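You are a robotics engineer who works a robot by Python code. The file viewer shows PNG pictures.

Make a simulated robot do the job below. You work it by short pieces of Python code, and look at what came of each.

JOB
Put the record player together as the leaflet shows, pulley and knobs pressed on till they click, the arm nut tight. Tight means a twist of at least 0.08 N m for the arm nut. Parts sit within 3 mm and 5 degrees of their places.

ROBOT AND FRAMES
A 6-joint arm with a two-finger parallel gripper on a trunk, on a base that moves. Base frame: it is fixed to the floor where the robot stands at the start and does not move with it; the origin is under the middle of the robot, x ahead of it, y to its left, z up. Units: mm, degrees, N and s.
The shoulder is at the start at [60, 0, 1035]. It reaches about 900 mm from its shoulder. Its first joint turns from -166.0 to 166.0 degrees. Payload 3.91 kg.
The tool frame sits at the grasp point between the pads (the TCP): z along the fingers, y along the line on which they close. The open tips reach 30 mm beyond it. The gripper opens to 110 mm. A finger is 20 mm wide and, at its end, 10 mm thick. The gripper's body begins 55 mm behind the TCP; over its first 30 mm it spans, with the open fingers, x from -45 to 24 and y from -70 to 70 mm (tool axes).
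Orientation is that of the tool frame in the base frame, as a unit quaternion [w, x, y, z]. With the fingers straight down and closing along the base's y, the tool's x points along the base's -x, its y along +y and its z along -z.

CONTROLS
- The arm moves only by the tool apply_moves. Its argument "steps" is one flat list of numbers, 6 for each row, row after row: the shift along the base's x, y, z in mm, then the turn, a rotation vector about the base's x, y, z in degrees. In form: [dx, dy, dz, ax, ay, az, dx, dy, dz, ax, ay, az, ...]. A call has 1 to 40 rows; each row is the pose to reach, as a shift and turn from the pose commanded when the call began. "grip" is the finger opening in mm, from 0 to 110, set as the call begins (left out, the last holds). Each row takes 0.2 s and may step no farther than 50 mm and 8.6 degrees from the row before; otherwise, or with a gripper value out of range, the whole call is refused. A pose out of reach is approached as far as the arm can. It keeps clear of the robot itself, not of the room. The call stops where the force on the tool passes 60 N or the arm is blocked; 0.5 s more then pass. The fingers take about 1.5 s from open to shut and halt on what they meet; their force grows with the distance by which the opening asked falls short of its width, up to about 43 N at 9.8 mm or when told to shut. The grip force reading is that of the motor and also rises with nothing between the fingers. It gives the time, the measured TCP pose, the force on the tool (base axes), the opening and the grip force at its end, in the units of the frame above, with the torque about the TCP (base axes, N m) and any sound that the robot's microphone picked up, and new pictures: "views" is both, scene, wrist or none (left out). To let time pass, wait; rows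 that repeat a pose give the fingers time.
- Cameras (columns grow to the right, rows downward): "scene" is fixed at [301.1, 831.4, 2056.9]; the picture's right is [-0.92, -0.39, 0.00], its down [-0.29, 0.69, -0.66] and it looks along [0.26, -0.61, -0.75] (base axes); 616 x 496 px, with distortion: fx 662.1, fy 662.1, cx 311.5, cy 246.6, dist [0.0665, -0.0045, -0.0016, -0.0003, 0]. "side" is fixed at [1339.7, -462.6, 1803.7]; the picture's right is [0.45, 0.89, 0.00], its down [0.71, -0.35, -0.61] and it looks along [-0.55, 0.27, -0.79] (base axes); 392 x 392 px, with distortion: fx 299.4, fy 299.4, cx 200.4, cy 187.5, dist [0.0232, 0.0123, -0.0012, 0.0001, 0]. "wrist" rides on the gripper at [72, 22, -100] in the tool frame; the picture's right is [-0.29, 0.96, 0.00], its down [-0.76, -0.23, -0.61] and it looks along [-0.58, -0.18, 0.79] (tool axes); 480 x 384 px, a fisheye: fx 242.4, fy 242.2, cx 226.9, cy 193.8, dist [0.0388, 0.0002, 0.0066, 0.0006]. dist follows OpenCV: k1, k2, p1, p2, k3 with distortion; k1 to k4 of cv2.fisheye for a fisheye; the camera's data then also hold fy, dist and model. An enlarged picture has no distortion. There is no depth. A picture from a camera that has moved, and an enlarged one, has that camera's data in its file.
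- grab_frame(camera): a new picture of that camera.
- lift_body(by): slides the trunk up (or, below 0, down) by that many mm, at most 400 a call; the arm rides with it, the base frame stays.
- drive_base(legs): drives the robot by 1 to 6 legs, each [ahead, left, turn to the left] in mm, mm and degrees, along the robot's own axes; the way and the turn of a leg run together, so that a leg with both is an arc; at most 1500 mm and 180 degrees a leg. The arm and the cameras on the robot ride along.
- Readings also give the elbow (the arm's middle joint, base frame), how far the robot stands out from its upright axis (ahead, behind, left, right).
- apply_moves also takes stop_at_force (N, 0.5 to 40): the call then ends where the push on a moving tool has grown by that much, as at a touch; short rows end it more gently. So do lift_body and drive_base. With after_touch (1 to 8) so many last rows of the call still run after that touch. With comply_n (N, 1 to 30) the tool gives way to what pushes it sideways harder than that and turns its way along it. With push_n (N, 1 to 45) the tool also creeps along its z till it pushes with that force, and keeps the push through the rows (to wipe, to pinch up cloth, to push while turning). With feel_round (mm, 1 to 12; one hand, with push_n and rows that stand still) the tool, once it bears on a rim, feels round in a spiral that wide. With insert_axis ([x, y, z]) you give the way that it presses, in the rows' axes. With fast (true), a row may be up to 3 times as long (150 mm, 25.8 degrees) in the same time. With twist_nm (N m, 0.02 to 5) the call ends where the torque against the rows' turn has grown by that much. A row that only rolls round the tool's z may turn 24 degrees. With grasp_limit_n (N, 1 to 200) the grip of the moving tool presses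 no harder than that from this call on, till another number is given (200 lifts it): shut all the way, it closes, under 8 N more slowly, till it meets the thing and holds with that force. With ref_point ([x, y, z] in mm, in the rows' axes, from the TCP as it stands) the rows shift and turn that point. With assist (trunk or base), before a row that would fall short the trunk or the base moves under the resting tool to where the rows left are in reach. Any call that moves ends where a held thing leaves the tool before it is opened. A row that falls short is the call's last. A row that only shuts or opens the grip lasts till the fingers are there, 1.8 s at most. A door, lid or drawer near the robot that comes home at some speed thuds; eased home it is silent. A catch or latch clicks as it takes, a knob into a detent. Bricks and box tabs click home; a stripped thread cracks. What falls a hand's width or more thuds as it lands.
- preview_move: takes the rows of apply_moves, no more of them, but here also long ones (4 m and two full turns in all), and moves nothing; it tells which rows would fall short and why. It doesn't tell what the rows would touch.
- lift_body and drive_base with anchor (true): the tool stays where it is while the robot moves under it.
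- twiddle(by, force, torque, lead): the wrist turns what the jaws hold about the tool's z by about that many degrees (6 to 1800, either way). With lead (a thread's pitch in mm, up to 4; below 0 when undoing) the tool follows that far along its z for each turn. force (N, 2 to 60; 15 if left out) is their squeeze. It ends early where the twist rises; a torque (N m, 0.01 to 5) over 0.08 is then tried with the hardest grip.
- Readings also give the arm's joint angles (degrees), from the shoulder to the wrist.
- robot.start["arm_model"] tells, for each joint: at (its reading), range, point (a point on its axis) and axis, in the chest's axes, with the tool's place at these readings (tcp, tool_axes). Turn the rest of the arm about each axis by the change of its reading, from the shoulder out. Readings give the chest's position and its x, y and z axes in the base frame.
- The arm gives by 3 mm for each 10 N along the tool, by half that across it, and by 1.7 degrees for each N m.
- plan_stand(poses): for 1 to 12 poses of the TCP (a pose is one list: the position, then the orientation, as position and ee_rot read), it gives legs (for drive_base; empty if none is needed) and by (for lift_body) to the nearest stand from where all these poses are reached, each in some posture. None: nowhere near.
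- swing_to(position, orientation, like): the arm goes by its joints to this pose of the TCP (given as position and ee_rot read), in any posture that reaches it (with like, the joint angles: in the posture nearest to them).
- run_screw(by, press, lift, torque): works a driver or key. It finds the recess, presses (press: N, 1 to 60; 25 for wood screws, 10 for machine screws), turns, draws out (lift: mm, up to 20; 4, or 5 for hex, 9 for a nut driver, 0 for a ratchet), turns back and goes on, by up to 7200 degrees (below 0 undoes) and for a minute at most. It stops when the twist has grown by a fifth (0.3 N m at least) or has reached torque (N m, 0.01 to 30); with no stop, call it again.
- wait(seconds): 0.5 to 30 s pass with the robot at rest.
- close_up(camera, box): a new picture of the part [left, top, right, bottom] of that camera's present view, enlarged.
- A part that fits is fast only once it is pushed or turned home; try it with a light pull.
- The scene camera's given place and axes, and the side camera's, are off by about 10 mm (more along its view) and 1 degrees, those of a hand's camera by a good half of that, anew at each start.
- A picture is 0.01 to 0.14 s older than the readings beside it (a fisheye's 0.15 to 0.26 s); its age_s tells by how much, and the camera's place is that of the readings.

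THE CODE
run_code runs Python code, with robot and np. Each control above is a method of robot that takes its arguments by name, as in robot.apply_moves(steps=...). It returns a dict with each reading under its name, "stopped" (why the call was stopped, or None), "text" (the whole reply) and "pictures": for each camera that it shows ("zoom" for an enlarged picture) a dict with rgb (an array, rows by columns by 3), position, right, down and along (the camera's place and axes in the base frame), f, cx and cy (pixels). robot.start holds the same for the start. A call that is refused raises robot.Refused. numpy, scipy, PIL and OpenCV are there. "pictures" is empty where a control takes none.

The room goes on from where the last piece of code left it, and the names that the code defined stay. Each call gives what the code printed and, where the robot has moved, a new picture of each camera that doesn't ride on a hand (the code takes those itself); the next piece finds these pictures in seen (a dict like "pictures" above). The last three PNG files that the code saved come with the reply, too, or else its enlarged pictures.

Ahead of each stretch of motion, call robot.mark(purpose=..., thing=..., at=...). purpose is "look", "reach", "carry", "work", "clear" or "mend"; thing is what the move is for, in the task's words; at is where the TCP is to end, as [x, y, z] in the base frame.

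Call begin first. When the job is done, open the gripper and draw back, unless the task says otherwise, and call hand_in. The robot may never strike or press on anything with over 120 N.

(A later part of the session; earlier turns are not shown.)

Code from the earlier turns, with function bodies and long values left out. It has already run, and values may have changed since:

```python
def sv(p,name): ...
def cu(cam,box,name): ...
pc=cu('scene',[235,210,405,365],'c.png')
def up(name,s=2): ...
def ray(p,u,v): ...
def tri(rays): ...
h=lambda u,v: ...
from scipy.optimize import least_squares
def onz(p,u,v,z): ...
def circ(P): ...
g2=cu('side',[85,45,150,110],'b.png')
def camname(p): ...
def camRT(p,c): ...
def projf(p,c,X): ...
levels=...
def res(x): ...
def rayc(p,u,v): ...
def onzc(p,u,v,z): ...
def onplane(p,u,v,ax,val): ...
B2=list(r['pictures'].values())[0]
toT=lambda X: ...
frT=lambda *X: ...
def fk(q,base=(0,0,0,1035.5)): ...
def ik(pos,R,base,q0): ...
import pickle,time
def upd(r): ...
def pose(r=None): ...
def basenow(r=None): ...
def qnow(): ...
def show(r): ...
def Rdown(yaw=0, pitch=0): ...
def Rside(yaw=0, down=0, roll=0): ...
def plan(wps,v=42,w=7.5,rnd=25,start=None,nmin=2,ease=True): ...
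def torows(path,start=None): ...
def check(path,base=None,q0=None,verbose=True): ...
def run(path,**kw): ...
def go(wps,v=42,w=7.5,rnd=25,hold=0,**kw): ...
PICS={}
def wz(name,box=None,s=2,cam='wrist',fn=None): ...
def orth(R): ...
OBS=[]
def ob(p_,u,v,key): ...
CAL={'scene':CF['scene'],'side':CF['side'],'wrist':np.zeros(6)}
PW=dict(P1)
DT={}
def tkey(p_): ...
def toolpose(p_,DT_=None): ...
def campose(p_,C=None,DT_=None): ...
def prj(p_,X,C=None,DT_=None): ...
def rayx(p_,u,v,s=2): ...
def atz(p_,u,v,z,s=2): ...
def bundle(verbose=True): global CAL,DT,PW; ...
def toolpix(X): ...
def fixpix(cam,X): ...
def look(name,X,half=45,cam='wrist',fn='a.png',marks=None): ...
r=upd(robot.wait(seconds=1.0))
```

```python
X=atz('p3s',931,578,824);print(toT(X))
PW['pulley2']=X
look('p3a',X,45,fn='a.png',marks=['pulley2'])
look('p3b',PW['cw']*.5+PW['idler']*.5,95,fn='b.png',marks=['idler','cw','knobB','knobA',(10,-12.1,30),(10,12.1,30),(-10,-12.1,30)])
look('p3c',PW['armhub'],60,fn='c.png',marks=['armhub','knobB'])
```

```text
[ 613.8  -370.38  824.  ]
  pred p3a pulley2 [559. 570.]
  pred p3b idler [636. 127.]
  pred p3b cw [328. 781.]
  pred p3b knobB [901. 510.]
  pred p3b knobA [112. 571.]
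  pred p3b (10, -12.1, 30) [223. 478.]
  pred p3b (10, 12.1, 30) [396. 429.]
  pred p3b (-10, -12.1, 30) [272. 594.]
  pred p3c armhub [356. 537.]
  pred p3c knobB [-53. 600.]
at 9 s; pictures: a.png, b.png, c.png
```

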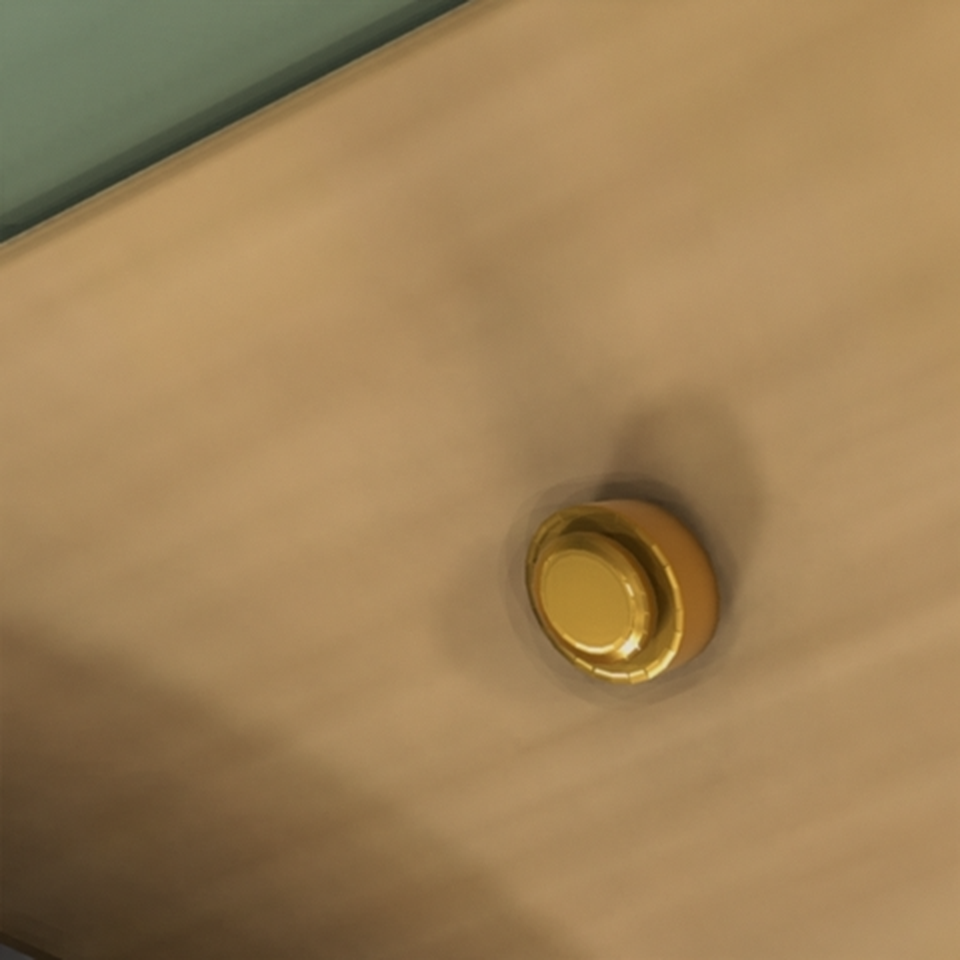

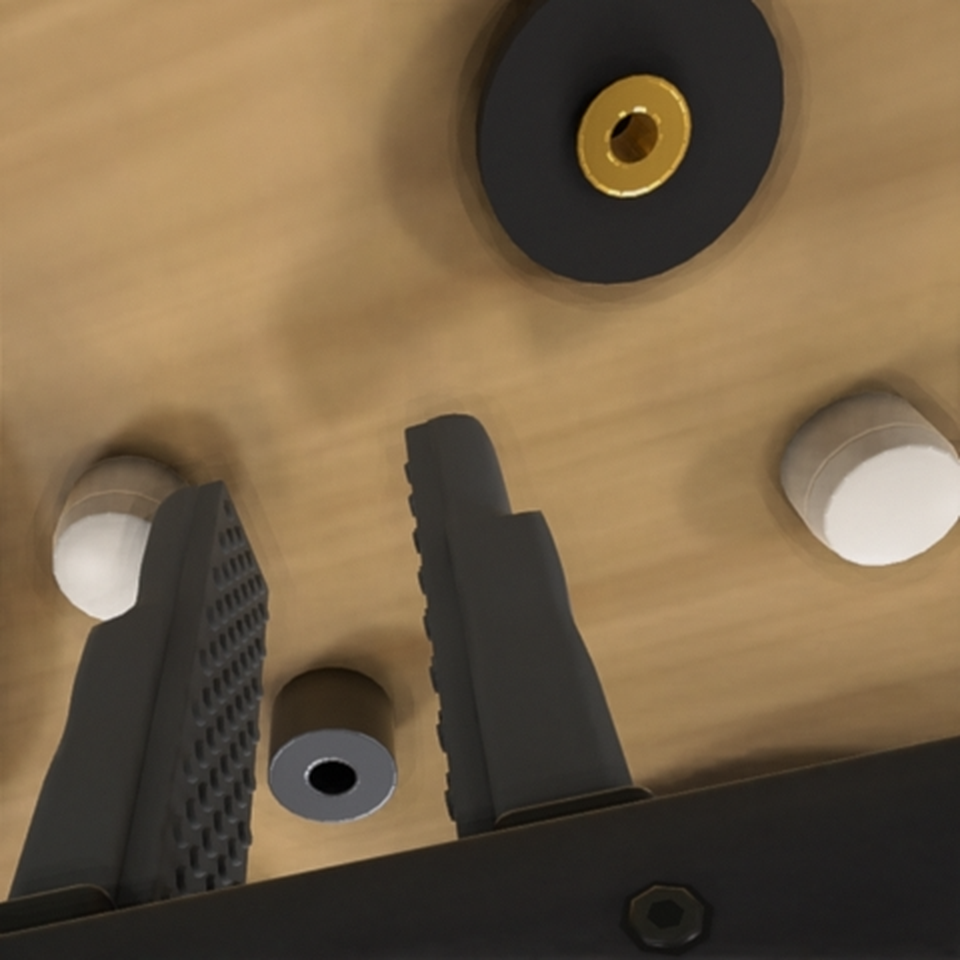

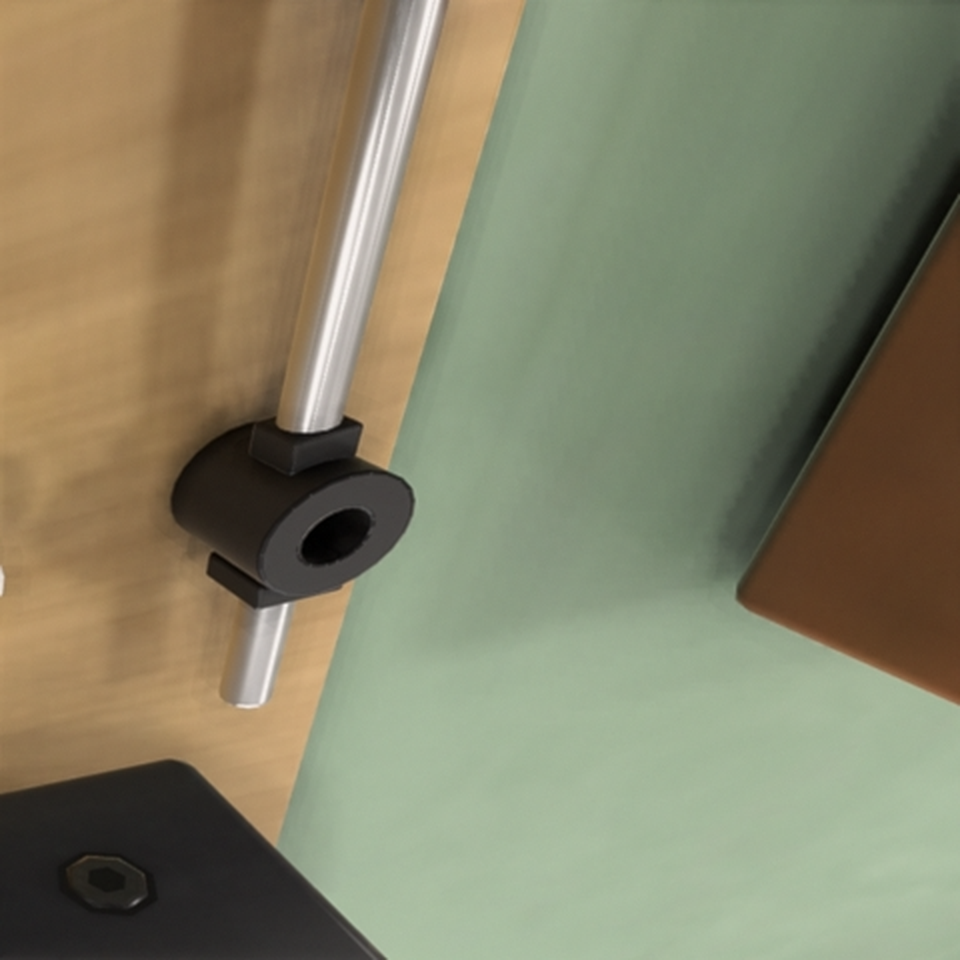

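```python
for i,(p_,uv,k) in enumerate(OBS):
    if not isinstance(k,str) and abs(k[1])<60: OBS[i]=(p_,uv,(k[0],k[1]+0.7*np.sign(k[1]),k[2]))
g=12.8
ob('p3a',585,598,'pulley2');ob('p3s',931,578,'pulley2')
ob('p3b',634,136,'idler');ob('p3b',333,776,'cw');ob('p3b',894,504,'knobB');ob('p3c',337,535,'armhub')
ob('p3b',220,481,(10,-g,30));ob('p3b',405,429,(10,g,30));ob('p3b',268,590,(-10,-g,30))
ob('p3s',364,356,'cw');ob('p3s',561,717,'idler');ob('p3s',80,793,'armhub');ob('p3s',234,188,'nut');ob('p3s',233,662,'knobB');ob('p3s',623,462,(10,-g,30))
ob('p3t',412,521,(-10,-g,30));ob('p3t',495,501,(-10,g,30));ob('p3t',605,400,'idler');ob('p3t',414,665,'cw');ob('p3t',721,530,'knobB')
levels.append(['pulley','pulley2'])
bundle()
for k in ['pulley','pulley2','idler','cw','armhub','boardc2','boardc3','tabc2','motor','spindle']: print(k,toT(PW[k]))
def est():
    return toolpose({'tcp':pose()})
X=PW['pulley2']
robot.mark(purpose='reach',thing='pulley',at=[X[0],X[1],840])
path=plan([(frT(670,-343,872),Rdown()),(X*[1,1,0]+[0,0,862],Rdown())],start=est(),v=30)
r=upd(robot.apply_moves(steps=torows(path,est())));show(r)
time.sleep(0.6)
look('p4',X,50,marks=['pulley2',(10,-g,30),(10,g,30),(-10,-g,30)]);look('p4b',X,50,fn='b.png')
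```

```text
rms 0.54 {'scene': ([5.4, -6.3, 8.0], [-0.48, 0.69, 0.41]), 'side': ([-1.5, -3.4, -1.9], [0.05, -0.09, -0.07]), 'wrist': ([1.5, -0.6, -1.0], [-0.56, 0.12, 0.17])}
outliers []
DT [([-0.1, -0.0, -0.5], [-0.02, 0.06, 0.01]), ([0.8, 0.2, -0.2], [-0.03, -0.02, 0.02]), ([-0.5, -0.1, 1.7], [0.09, -0.02, -0.04])]
pulley [ 691.25 -335.28  823.47]
pulley2 [ 614.71 -370.86  823.31]
idler [ 657.56 -287.29  822.65]
cw [ 748.79 -354.63  826.85]
armhub [ 722.4  -198.37  832.87]
boardc2 [ 575.51 -176.27  807.31]
boardc3 [ 585.22 -593.    807.3 ]
tabc2 [ 490.25 -648.07  799.2 ]
motor [709.52 115.75 869.01]
spindle [661.37  98.73 903.05]
t 10.4 stop None | T [ 614.81 -369.78  859.9 ] zT [ 0. -0. -1.] F [ 0.35  0.28 -0.2 ] M [0.   0.   0.01] gap 24.2 gf 0.1 q [1.3, 32.6, 0.0, 112.5, -0.1, 34.9, -1.7]
    ["joints allow a turn about the tool's z of: [170.0, -170.0]"]
  pred p4 pulley2 [488. 501.]
  pred p4 (10, -12.8, 30) [271. 471.]
  pred p4 (10, 12.8, 30) [649. 364.]
  pred p4 (-10, -12.8, 30) [371. 711.]
at 10 s; pictures: scene, side, a.png, b.png
```

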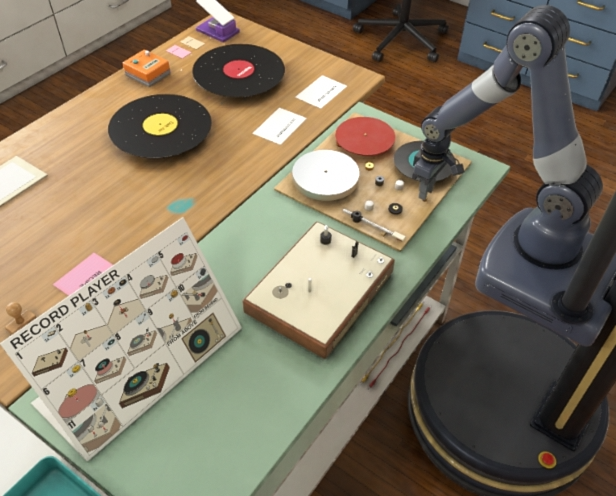

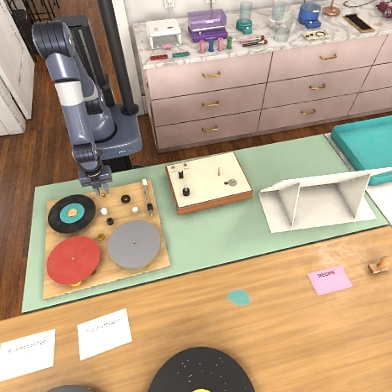

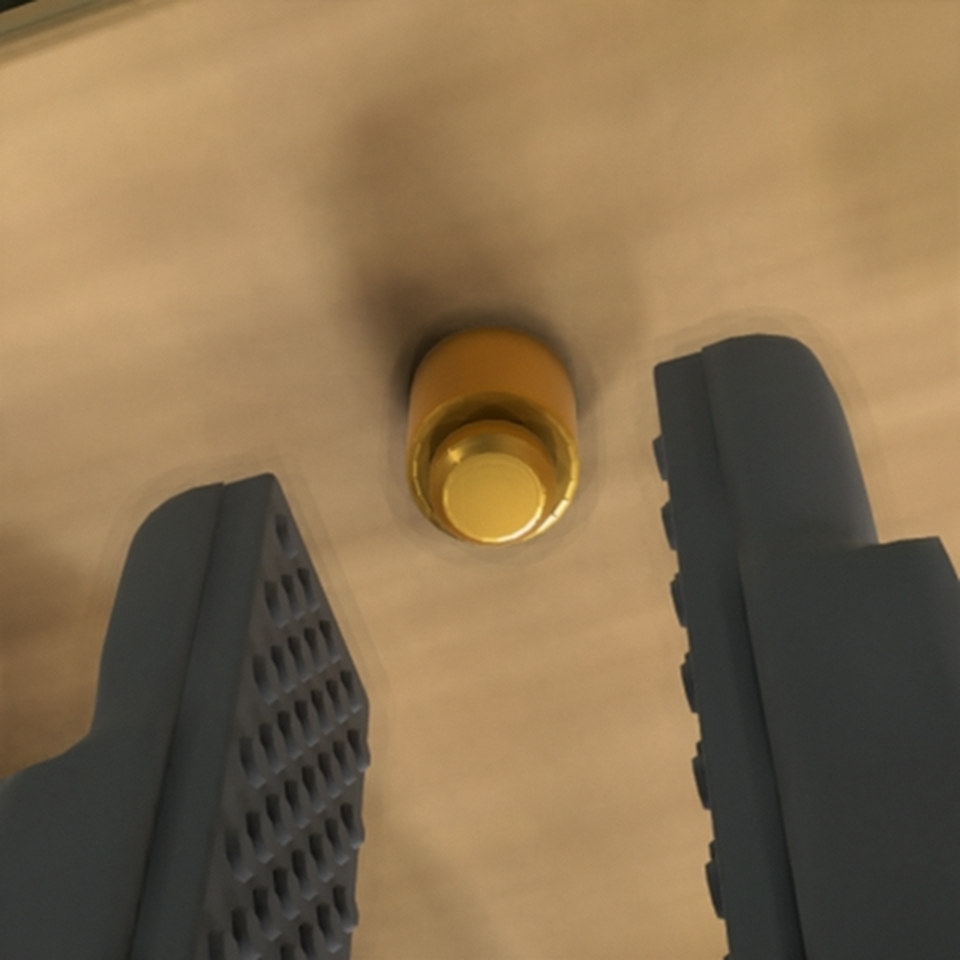

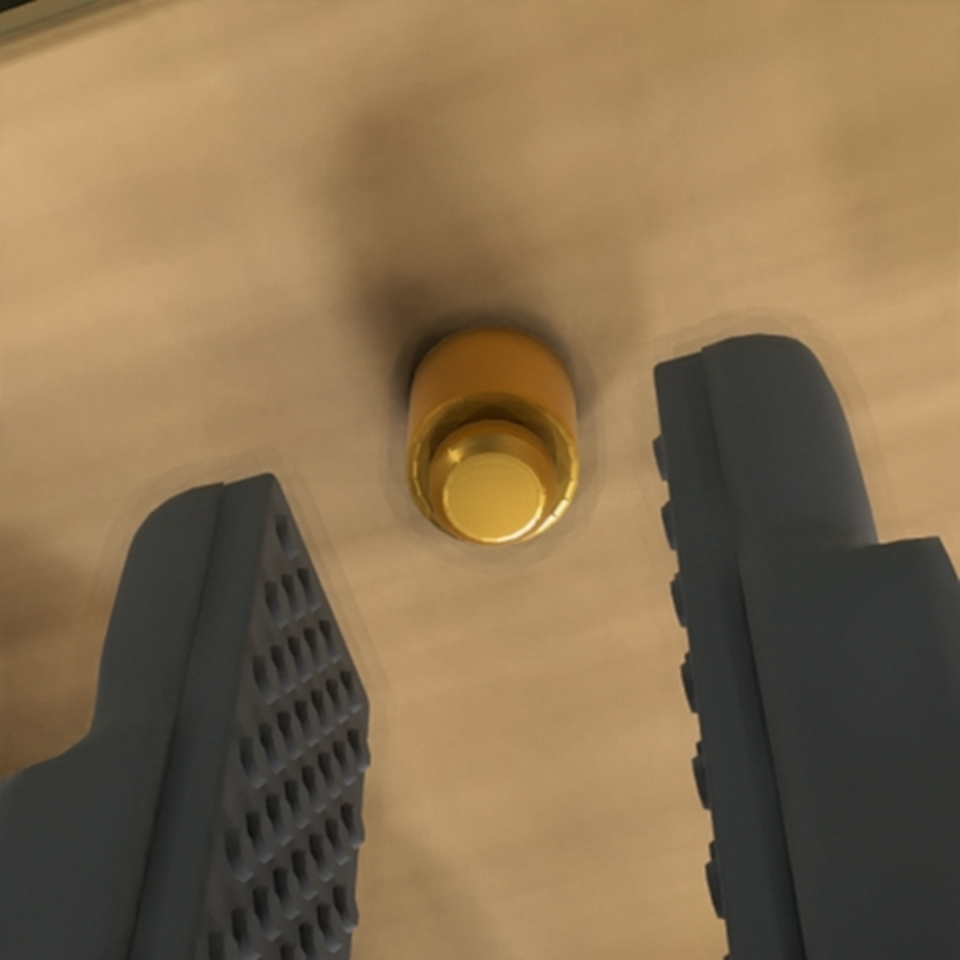

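```python
ob('p4',493,497,'pulley2');ob('p4',273,474,(10,-g,30));ob('p4',654,366,(10,g,30));ob('p4',369,704,(-10,-g,30))
bundle()
P_,R_=est();d=PW['pulley2']-P_;print(toT(d),toT(P_))
def rel(ds,**kw):
    rows=[]
    for d_ in ds:
        d_=list(d_)+[0]*(6-len(d_));rows+=list(frT(d_[:3]))+list(frT(d_[3:]))
    r=upd(robot.apply_moves(steps=[float(x) for x in rows],**kw));show(r);return r
du,dv,_=toT(d)
r=rel([(du,dv,-z) for z in (5,10,15,18,20,21,22,23,24,25,26)]+[(0,0,1.5)],stop_at_force=2.5,after_touch=1)
```

```text
rms 0.54 {'scene': ([5.3, -6.4, 8.0], [-0.47, 0.69, 0.41]), 'side': ([-1.6, -3.5, -2.0], [0.06, -0.09, -0.07]), 'wrist': ([1.6, -0.7, -1.0], [-0.58, 0.1, 0.16])}
outliers []
DT [([-0.2, -0.0, -0.5], [-0.02, 0.07, 0.01]), ([0.1, -0.2, 0.1], [-0.0, -0.0, 0.0]), ([0.8, 0.3, -0.3], [-0.02, -0.01, 0.02]), ([-0.5, -0.0, 1.6], [0.1, -0.02, -0.05])]
[ -0.24  -0.76 -36.7 ] [ 614.89 -369.98  859.97]
t 13.3 stop None | T [ 616.15 -368.87  868.8 ] zT [ 0. -0. -1.] F [ 0.88 -0.73 -0.4 ] M [ 0.01  0.01 -0.07] gap 24.2 gf 0.1 q [1.2, 31.3, 0.0, 112.3, -0.1, 36.4, -1.6]
    ["joints allow a turn about the tool's z of: [170.0, -170.0]", 'a touch in row 8; it went on from row 12']
at 13 s; pictures: scene, side
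```

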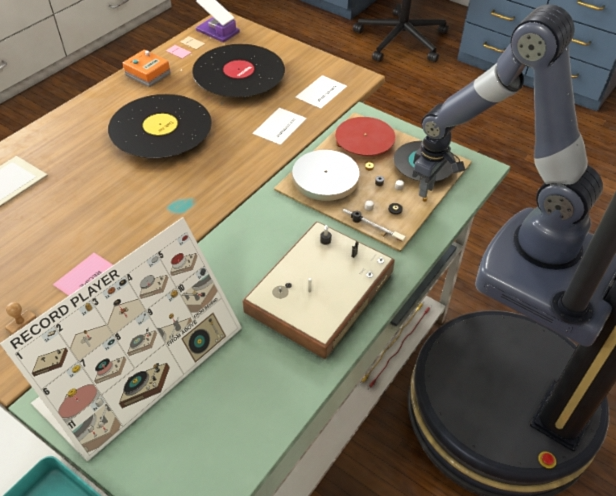

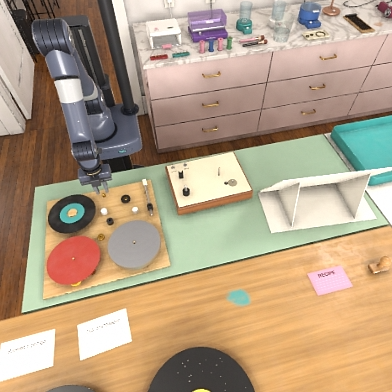

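```python
time.sleep(0.5)
P_,R_=pose();du,dv,_=toT(PW['pulley2']-P_);print(du,dv)
z0=P_[2]
r=rel([(du,dv,z-z0) for z in (863,857,851,847,844.5,843,842,841,840,839,838,837,836,835)],stop_at_force=2.5)
time.sleep(0.5)
look('p5',PW['pulley2'],50,marks=['pulley2'])
```

```text
-1.4934493051852453 -1.8626506217371455
t 15.9 stop stopped in row 10: the force on the tool changed by as much as was asked; the commanded pose now lies on the row's line, as far along as the tool got | T [ 613.88 -370.19  839.4 ] zT [-0. -0. -1.] F [-0.7  -1.48  1.5 ] M [0.01 0.01 0.01] gap 24.1 gf 0.1 q [1.5, 35.9, 0.0, 113.0, -0.1, 31.1, -1.9]
    ["joints allow a turn about the tool's z of: [170.0, -170.0]", "stopped in row 10: the force on the tool changed by as much as was asked; the commanded pose now lies on the row's line, as far along as the tool got"]
  pred p5 pulley2 [481. 489.]
at 16 s; pictures: scene, side, a.png
```

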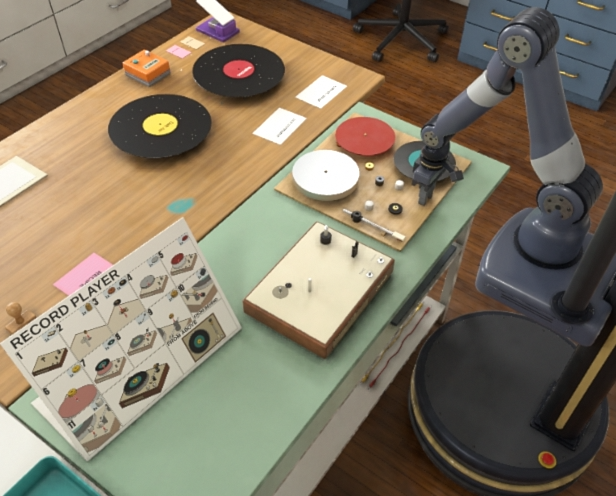

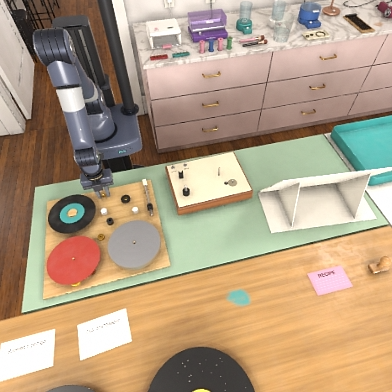

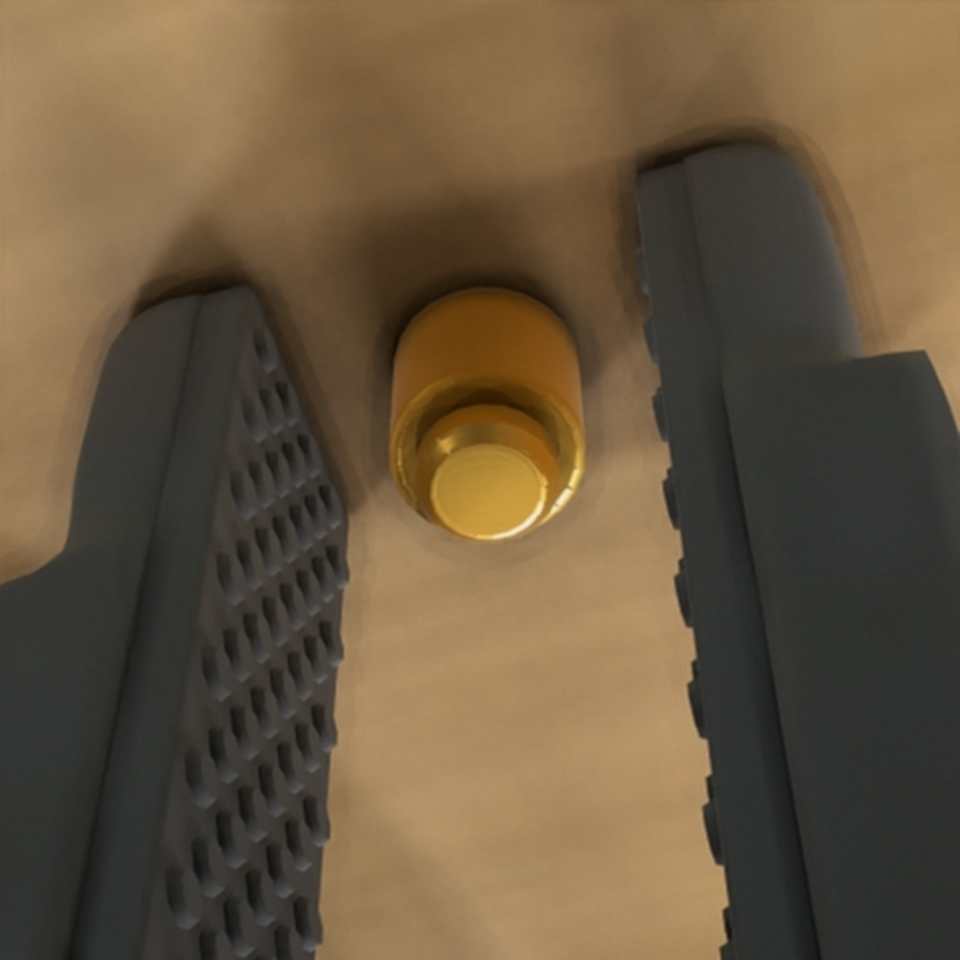

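```python
ob('p5',488,491,'pulley2')
r=rel([(0.6,-0.3,1.5)]*4,grip=0)
time.sleep(0.5)
look('p6',PW['pulley2'],50,fn='a.png',marks=['pulley2'])
X=PW['motor']
robot.mark(purpose='carry',thing='pulley',at=[X[0],X[1],892])
r=go([(frT(616,-365,900),Rdown()),(frT(650,-200,965),Rdown()),(frT(705,105,965),Rdown()),(X*[1,1,0]+[0,0,925],Rdown())])
time.sleep(0.6)
look('m1',X,75,fn='b.png',marks=['motor','idlerpin','spindle'])
look('m1b',PW['spindle'],75,fn='c.png',marks=['motor','spindle0','spindle'])
```

```text
t 16.8 stop None | T [ 613.98 -371.6   839.5 ] zT [-0. -0. -1.] F [-0.08 -0.12  0.6 ] M [ 0.   -0.02  0.  ] gap 10.9 gf 43.6 q [1.6, 35.7, 0.0, 112.8, -0.1, 31.5, -2.0]
    ['mean force: [0.0, 0.1, 0.15]', "joints allow a turn about the tool's z of: [170.0, -170.0]"]
  pred p6 pulley2 [483. 491.]
t 21.2 stop None | T [710.22 116.4  926.2 ] zT [-0. -0. -1.] F [-0.42 -0.91  0.  ] M [ 0.    0.03 -0.04] gap 10.9 gf 43.1 q [-47.9, 64.8, 0.0, 34.5, 0.0, 80.7, 47.4]
    ["joints allow a turn about the tool's z of: [120.0, -220.0]"]
  pred m1 motor [484. 520.]
  pred m1 idlerpin [703. 511.]
  pred m1 spindle [125. 253.]
  pred m1b motor [857. 802.]
  pred m1b spindle0 [631. 476.]
  pred m1b spindle [558. 579.]
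at 21 s; pictures: scene, side, a.png, b.png, c.png
```

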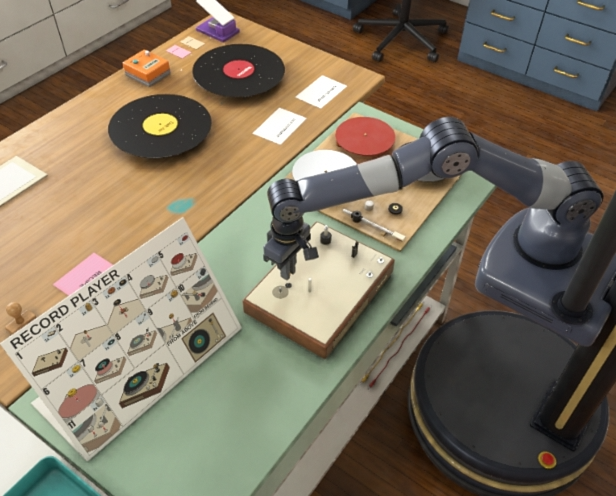

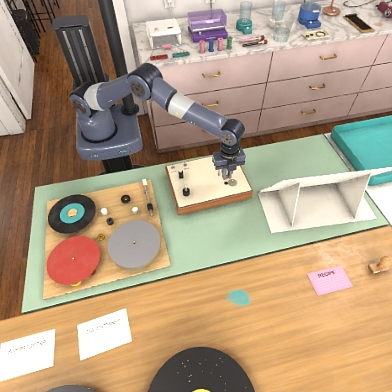

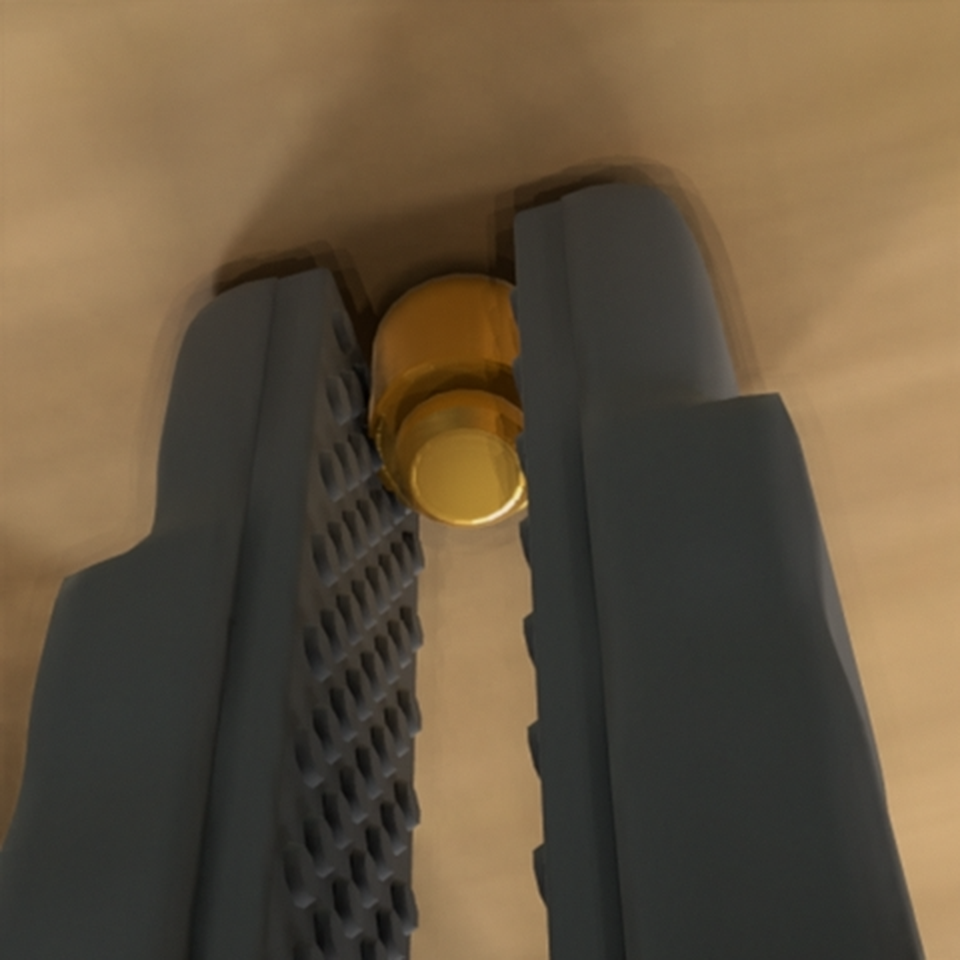

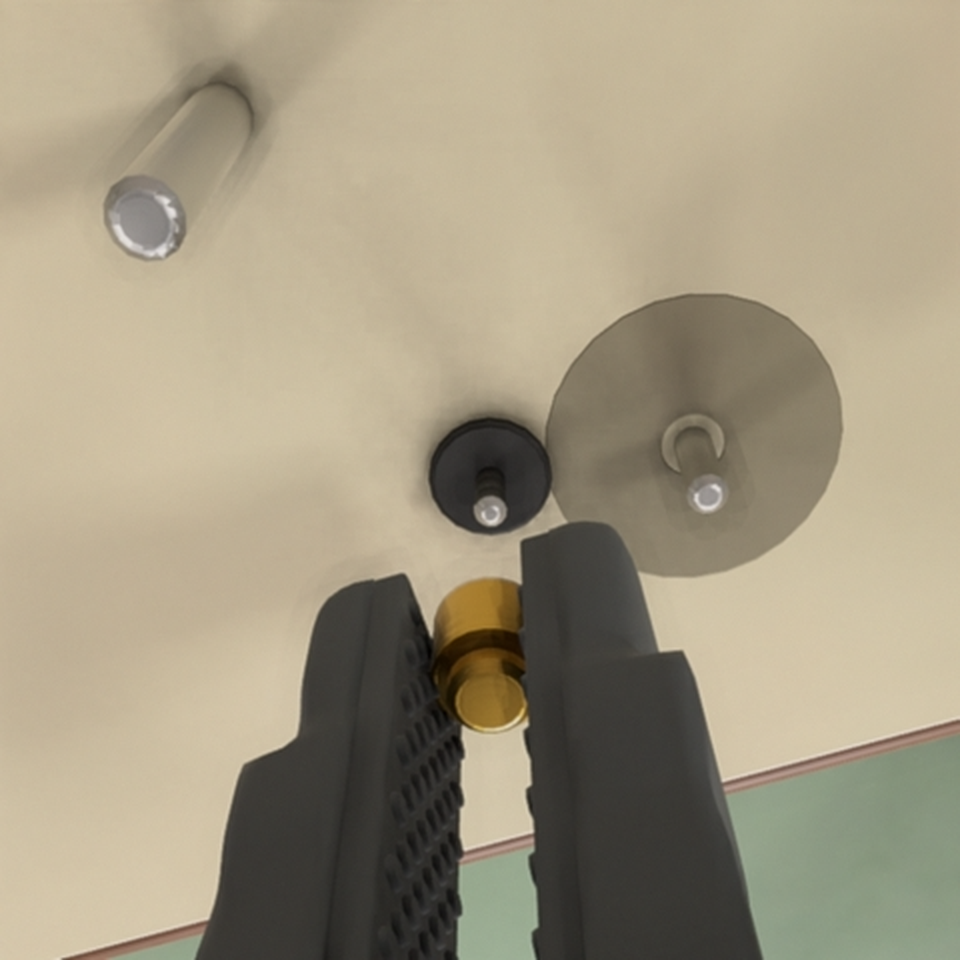

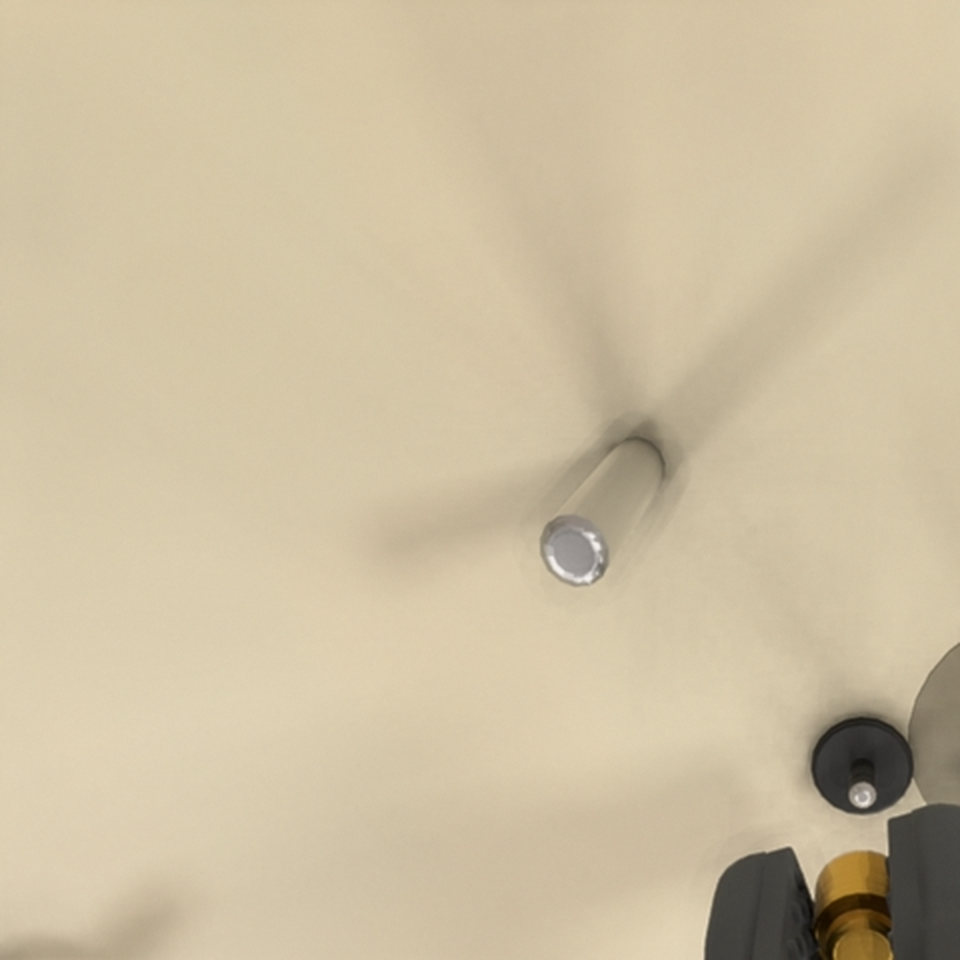

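```python
look('m1s',PW['motor']*.6+PW['spindle']*.4,36,cam='scene',fn='a.png',marks=['motor','idlerpin','spindle','spindle0'])
look('m1t',PW['motor']*.6+PW['spindle']*.4,24,cam='side',fn='b.png',marks=['motor','idlerpin','spindle','spindle0'])
look('m1c',PW['motor'],40,fn='c.png',marks=['motor','idlerpin'])
```

```text
pred m1s motor [512. 526.]
  pred m1s idlerpin [396. 594.]
  pred m1s spindle [810. 466.]
  pred m1s spindle0 [807. 642.]
  pred m1t motor [445. 497.]
  pred m1t idlerpin [553. 479.]
  pred m1t spindle [329. 274.]
  pred m1t spindle0 [322. 392.]
  pred m1c motor [485. 505.]
  pred m1c idlerpin [919. 488.]
at 21 s; pictures: a.png, b.png, c.png
```

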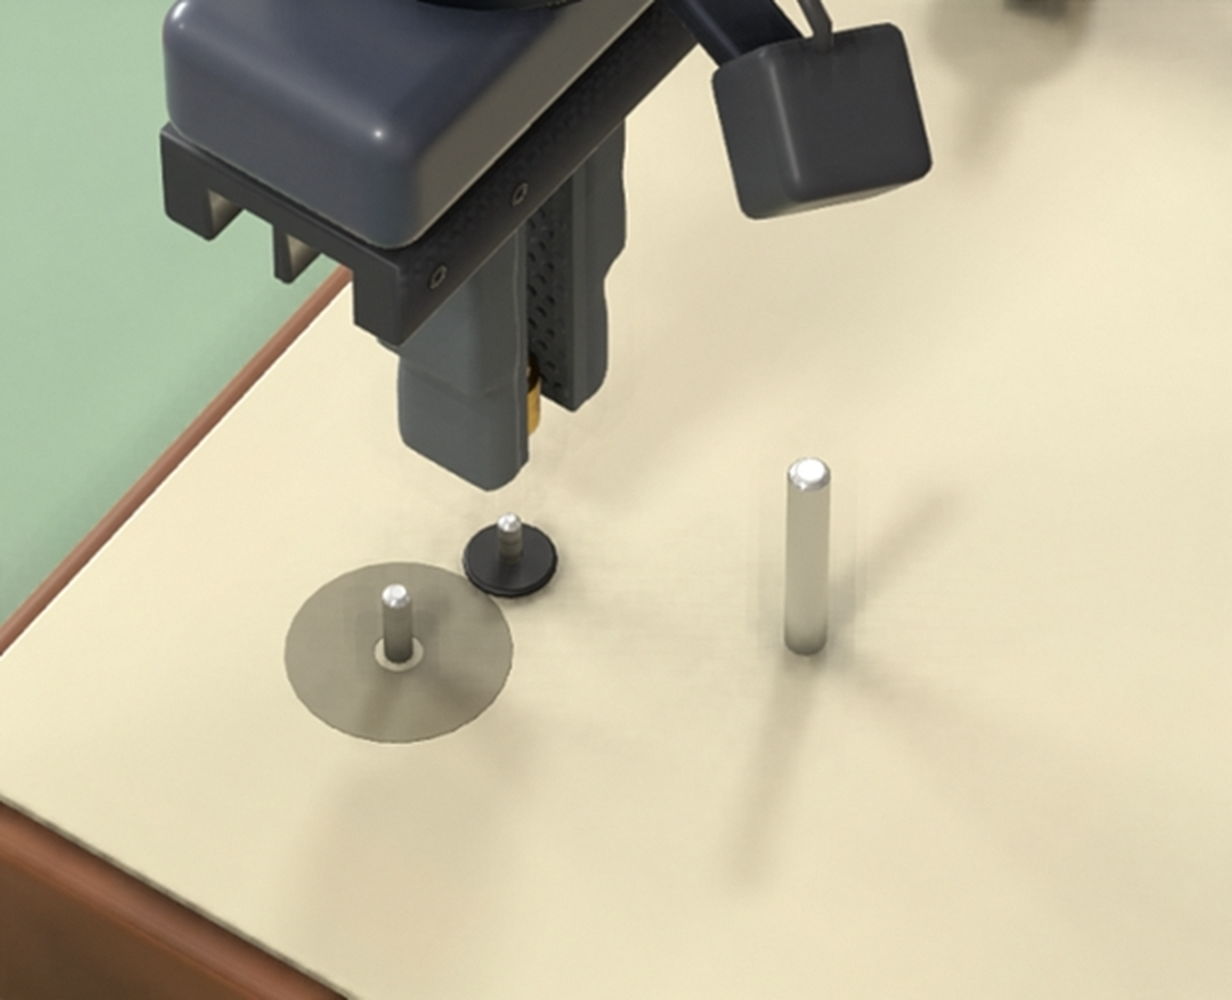

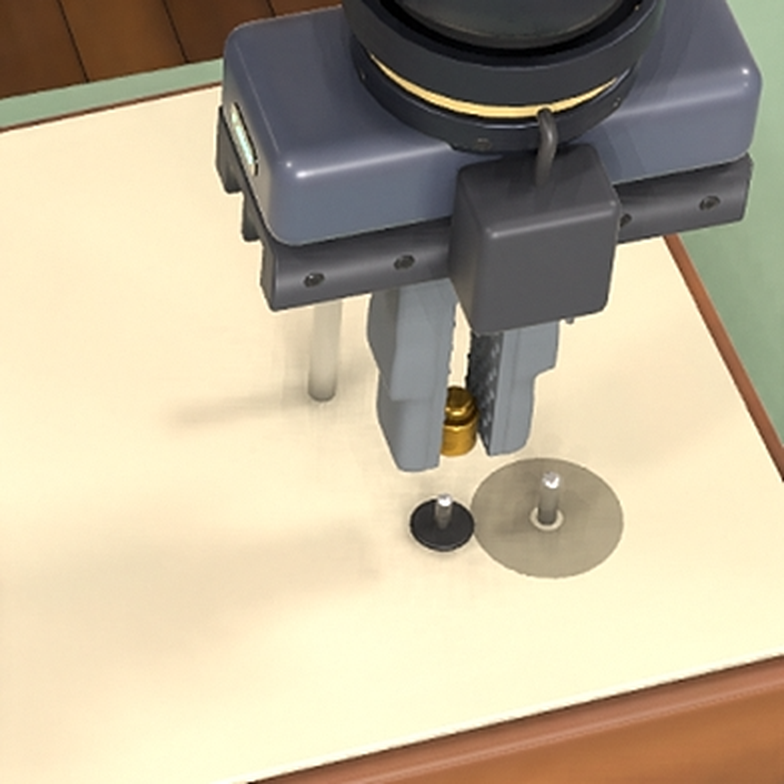

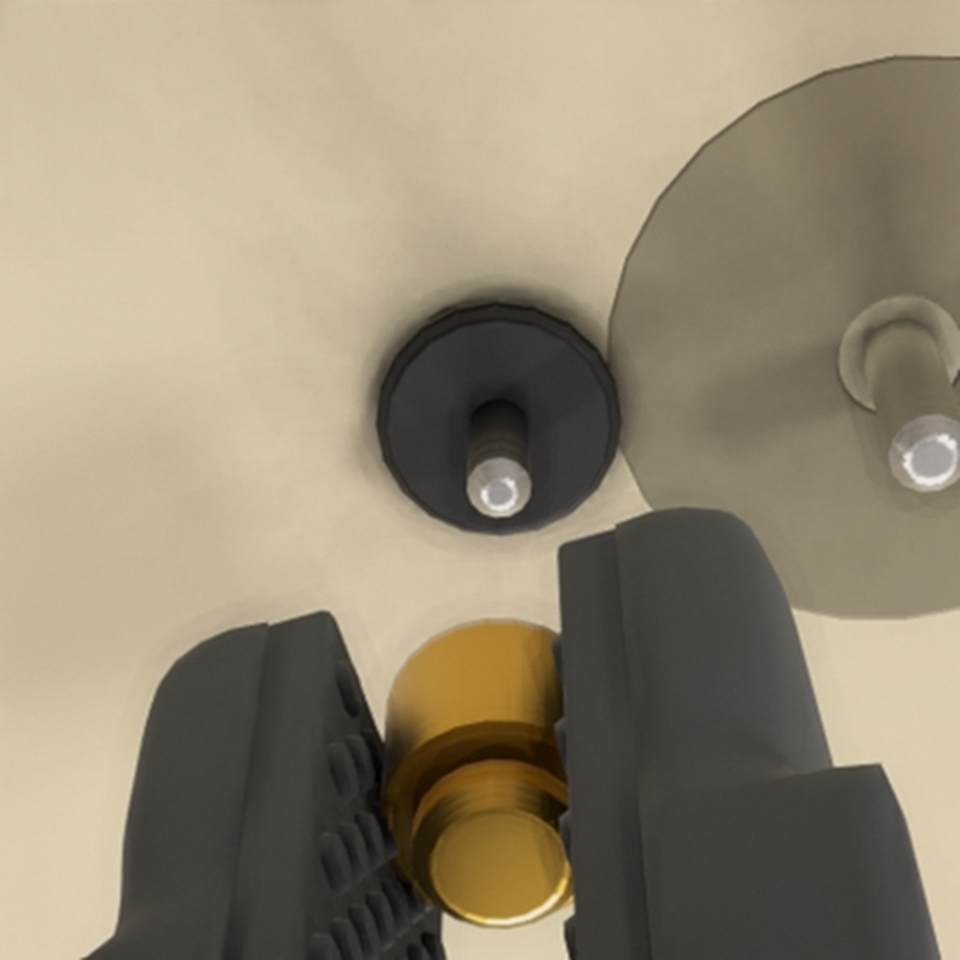

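```python
GP=np.array([24,42,20,-57., 24,54,-50., 10,0.7,30.]);GP0=GP.copy();GPS=np.array([3,5,5,6, 2,3,5, .3,.3,1.])
def tpt(k,G):
    if k[0]=='so': return np.array([k[1]*G[0],k[2]*G[1],G[3]])
    if k[0]=='si': return np.array([k[1]*G[0],k[2]*G[2],G[3]])
    if k[0]=='rail': return np.array([k[1]*G[4],k[2]*G[5],G[6]])
    if k[0]=='pad': return np.array([k[1]*G[7],k[2]*(k[3]/2+G[8]),G[9]])
    return np.array(k,float)
OBS=[(p_,uv,k if isinstance(k,str) else ('pad',np.sign(k[0]),np.sign(k[1]),2*(abs(k[1])-0.7))) for p_,uv,k in OBS if isinstance(k,str) or abs(k[1])<60]
OBS=[o for o in OBS if not (isinstance(o[2],str) and o[2] in ('motor','idlerpin','spindle','spindle0') and (o[0] is pc))]
ob('m1s',509,520,'motor');ob('m1s',396,593,'idlerpin');ob('m1s',809,469,'spindle');ob('m1s',399,652,'ring');ob('m1s',510,557,'motor0');ob('m1s',805,638,'spindle0')
ob('m1t',444,498,'motor');ob('m1t',551,479,'idlerpin');ob('m1t',547,518,'ring');ob('m1t',442,523,'motor0');ob('m1t',322,390,'spindle0')
ob('m1c',499,493,'motor');ob('m1c',930,457,'idlerpin');ob('m1c',499,426,'motor0');ob('m1',143,220,'spindle');ob('m1',693,444,'ring');ob('m1',707,495,'idlerpin');ob('m1',221,116,'spindle0')
for n,a in {'m1s':[(437,274,('so',1,1)),(519,191,('si',1,1)),(398,346,('rail',1,1)),(165,212,('rail',-1,1)),(574,411,('pad',1,-1,10.9))],
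 'p1s':[(549,516,('so',1,1)),(605,461,('si',1,1)),(733,331,('si',1,-1)),(520,570,('rail',1,1)),(325,482,('rail',-1,1))],
 'p3s':[(590,308,('so',1,1)),(644,254,('si',1,1)),(765,128,('si',1,-1)),(556,364,('rail',1,1)),(369,274,('rail',-1,1))],
 'm1t':[(314,279,('so',-1,-1)),(404,261,('si',-1,-1)),(710,203,('so',-1,1)),(274,312,('rail',-1,-1)),(746,222,('rail',-1,1)),(440,466,('pad',-1,-1,10.9)),(490,455,('pad',-1,1,10.9))],
 'p1t':[(237,329,('so',-1,-1)),(311,315,('si',-1,-1)),(492,282,('si',-1,1)),(565,268,('so',-1,1)),(215,352,('rail',-1,-1)),(605,277,('rail',-1,1))],
 'p3t':[(226,403,('so',-1,-1)),(298,390,('si',-1,-1)),(470,356,('si',-1,1)),(541,342,('so',-1,1)),(204,425,('rail',-1,-1)),(576,349,('rail',-1,1))],
 'p3b':[(665,915,('si',1,1))],'p3c':[(107,880,('so',1,1))],
 'm1c':[(329,611,('pad',1,-1,10.9)),(559,547,('pad',1,1,10.9))]}.items():
    for u_,v_,k in a: ob(n,u_,v_,k)
for u_,v_,k in [(260,419,('so',-1,-1)),(325,402,('si',-1,-1)),(483,360,('si',-1,1)),(546,344,('so',-1,1))]: ob(g2,u_,v_,k)
ob(B2,109,949,('si',1,-1))
VERT=[('motor','motor0'),('idlerpin','ring'),('spindle','spindle0')];levels[1]+=['ring','spindle0']
def bundle(verbose=True):
    global CAL,PW,DT,GP
    cnt={}
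    for p_,uv,k in OBS:
        if isinstance(k,str): cnt.setdefault(k,[]).append((p_,uv))
    nm=[k for k in cnt if len(cnt[k])>1]
    for k in nm:
        if k not in PW: PW[k]=tri([rayx(p_,*uv,s=1) for p_,uv in cnt[k]])[0]
    tk=list(dict.fromkeys([tkey(p_) for p_,uv,k in OBS if p_['cam']=='wrist' or not isinstance(k,str)]))
    use=[o for o in OBS if not isinstance(o[2],str) or o[2] in nm]
    bypic={}
    for p_,uv,k in use: bypic.setdefault(id(p_),[p_,[],[]]);bypic[id(p_)][1].append(uv);bypic[id(p_)][2].append(k)
    n0=18+len(GP)
    def unpack(x):
        return {'scene':x[:6],'side':x[6:12],'wrist':x[12:18]},x[18:n0],dict(zip(tk,x[n0:n0+6*len(tk)].reshape(-1,6))),dict(zip(nm,x[n0+6*len(tk):].reshape(-1,3)))
    def f(x,rep=False):
        C,G,D,X=unpack(x);o=[];R_=[]
        for p_,uvs,ks in bypic.values():
            W=[]
            if any(not isinstance(k,str) for k in ks): a,b=toolpose(p_,D)
            for k in ks: W.append(X[k] if isinstance(k,str) else a+b@tpt(k,G))
            uv,d=prj(p_,np.array(W),C,D);e=(uv-np.array(uvs))*(d/p_['f'])[:,None]
            sg=np.sqrt((0.6*d/p_['f'])**2+0.1**2+np.array([0 if isinstance(k,str) else {'pad':.2,'rail':.5}.get(k[0],0.1)**2 for k in ks]))
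            o+=list((e/sg[:,None]).ravel())
            if rep: R_+=[(p_['cam'],k,np.round(ee,1).tolist()) for k,ee,s_ in zip(ks,e,sg) if np.linalg.norm(ee)>2.5*s_]
        for L in levels:
            z=np.array([X[k][2] for k in L if k in X]);o+=list((z-z.mean())/0.3)
        for a,b in VERT: o+=list((X[a]-X[b])[:2]/0.1)
        for n in ('scene','side'): o+=list(C[n][:3]/10)+list(C[n][3:]/0.015)
        o+=list(C['wrist'][:3]/5)+list(C['wrist'][3:]/0.01)+list((G-GP0)/GPS)
        for d in D.values(): o+=list(d[:3]/0.7)+list(d[3:]/0.002)
        return R_ if rep else np.array(o)
    x0=np.r_[CAL['scene'],CAL['side'],CAL['wrist'],GP,np.concatenate([DT.get(k,np.zeros(6)) for k in tk]),np.concatenate([PW[k] for k in nm])]
    sc=np.r_[np.tile([5,5,5,.005,.005,.005],3),[3]*len(GP),np.tile([1,1,1,.002,.002,.002],len(tk)),[5]*(3*len(nm))]
    s=least_squares(f,x0,loss='soft_l1',x_scale=sc,max_nfev=20)
    CAL,GP,DT,X=unpack(s.x);PW.update(X)
    if verbose:
        print('rms',np.sqrt(np.mean(s.fun**2)).round(2),{k:(c[:3].round(1).tolist(),np.degrees(c[3:]).round(2).tolist()) for k,c in CAL.items()},'GP',GP);print('outliers',f(s.x,True))
        print('DT',[(toT(d[:3]).round(1).tolist(),np.degrees(toT(d[3:])).round(2).tolist()) for d in list(DT.values())[-6:]])
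t=time.time();bundle();print(time.time()-t)
for k in ['motor','motor0','idlerpin','ring','spindle','spindle0','boardc2','boardc3','tabc2','pulley2','platter','mat','record']: print(k,toT(PW[k]))
def tool_ray(p_,u,v):
    if isinstance(p_,str): p_=PICS[p_]
    o,d=rayx(p_,u,v);a,b=toolpose(p_);return b.T@(o-a),b.T@d
def tool_at(p_,u,v,ax,val):
    o,d=tool_ray(p_,u,v);return o+d*(val-o[ax])/d[ax]
print('pulley top in tool',tri([tool_ray('m1c',497,866),tool_ray('m1t',457,395)]),tool_at('m1c',497,866,1,0))
print('motor in tool',est()[1].T@(PW['motor']-est()[0]))
```

```text
rms 0.69 {'scene': ([4.2, -4.0, 5.9], [-0.57, 0.73, 0.49]), 'side': ([-1.0, -2.9, -2.5], [0.05, -0.07, -0.06]), 'wrist': ([1.5, -0.7, -0.7], [-0.6, 0.16, 0.11])} GP [ 23.58  45.85  25.13 -62.84  22.57  54.71 -53.83   9.68   0.87  30.83]
outliers [('side', 'pl3', [-1.7, -0.2]), ('wrist', ('si', 1, -1), [0.1, 0.7])]
DT [([-0.2, 0.1, -0.4], [-0.02, 0.06, 0.0]), ([0.7, 0.4, -0.2], [-0.02, -0.02, 0.03]), ([-0.7, 0.0, 1.7], [0.11, -0.02, -0.05]), ([0.1, -0.1, 0.1], [-0.0, -0.0, 0.0]), ([-0.1, -0.2, -0.1], [-0.0, 0.0, -0.0]), ([0.6, -0.8, 0.6], [0.01, 0.0, -0.0])]
11.001920461654663
motor [709.72 116.05 868.51]
motor0 [709.73 116.06 858.61]
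idlerpin [713.29 141.93 872.37]
ring [713.28 141.96 856.77]
spindle [660.45  99.86 901.4 ]
spindle0 [660.5   99.86 857.01]
boardc2 [ 575.12 -175.86  806.87]
boardc3 [ 585.38 -592.82  806.9 ]
tabc2 [ 490.48 -647.96  799.06]
pulley2 [ 614.5  -370.55  823.17]
platter [ 874.13 -272.42  843.85]
mat [ 879.31 -482.3   833.84]
record [ 683.79 -487.59  833.46]
pulley top in tool (array([-0.06,  0.12, 17.71]), [np.float64(0.18448747927003753), np.float64(0.18448747926999626)]) [ 0.18  0.   17.43]
motor in tool [ 0.97  0.72 58.33]
at 21 s; pictures: none, as the robot has not moved
```

```python
P_,R_=est();d=toT(PW['motor']-(P_+R_@np.array([0,0.1,33.7])));print(d)
r=rel([(d[0]*f,d[1]*f,z) for f,z in ((.5,-5),(1,-12),(1,-18),(1,-21),(1,-21.5))])
time.sleep(0.6)
look('m2',PW['motor']*.7+PW['spindle']*.3,88,fn='a.png',marks=['idlerpin','spindle','ring','spindle0'])
look('m2t',PW['motor'],24,cam='side',fn='b.png',marks=['motor','idlerpin'])
```

```text
[ -1.02   0.51 -24.63]
t 22.5 stop None | T [707.71 115.74 905.  ] zT [-0. -0. -1.] F [0.42 0.4  0.4 ] M [-0.03  0.03  0.01] gap 10.9 gf 43.1 q [-48.1, 65.9, 0.0, 36.2, 0.0, 77.9, 47.6]
    ["joints allow a turn about the tool's z of: [120.0, -220.0]"]
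  pred m2 idlerpin [773. 563.]
  pred m2 spindle [243. 344.]
  pred m2 ring [757. 508.]
  pred m2 spindle0 [325. 218.]
  pred m2t motor [395. 399.]
  pred m2t idlerpin [502. 380.]
at 23 s; pictures: scene, side, a.png, b.png
```

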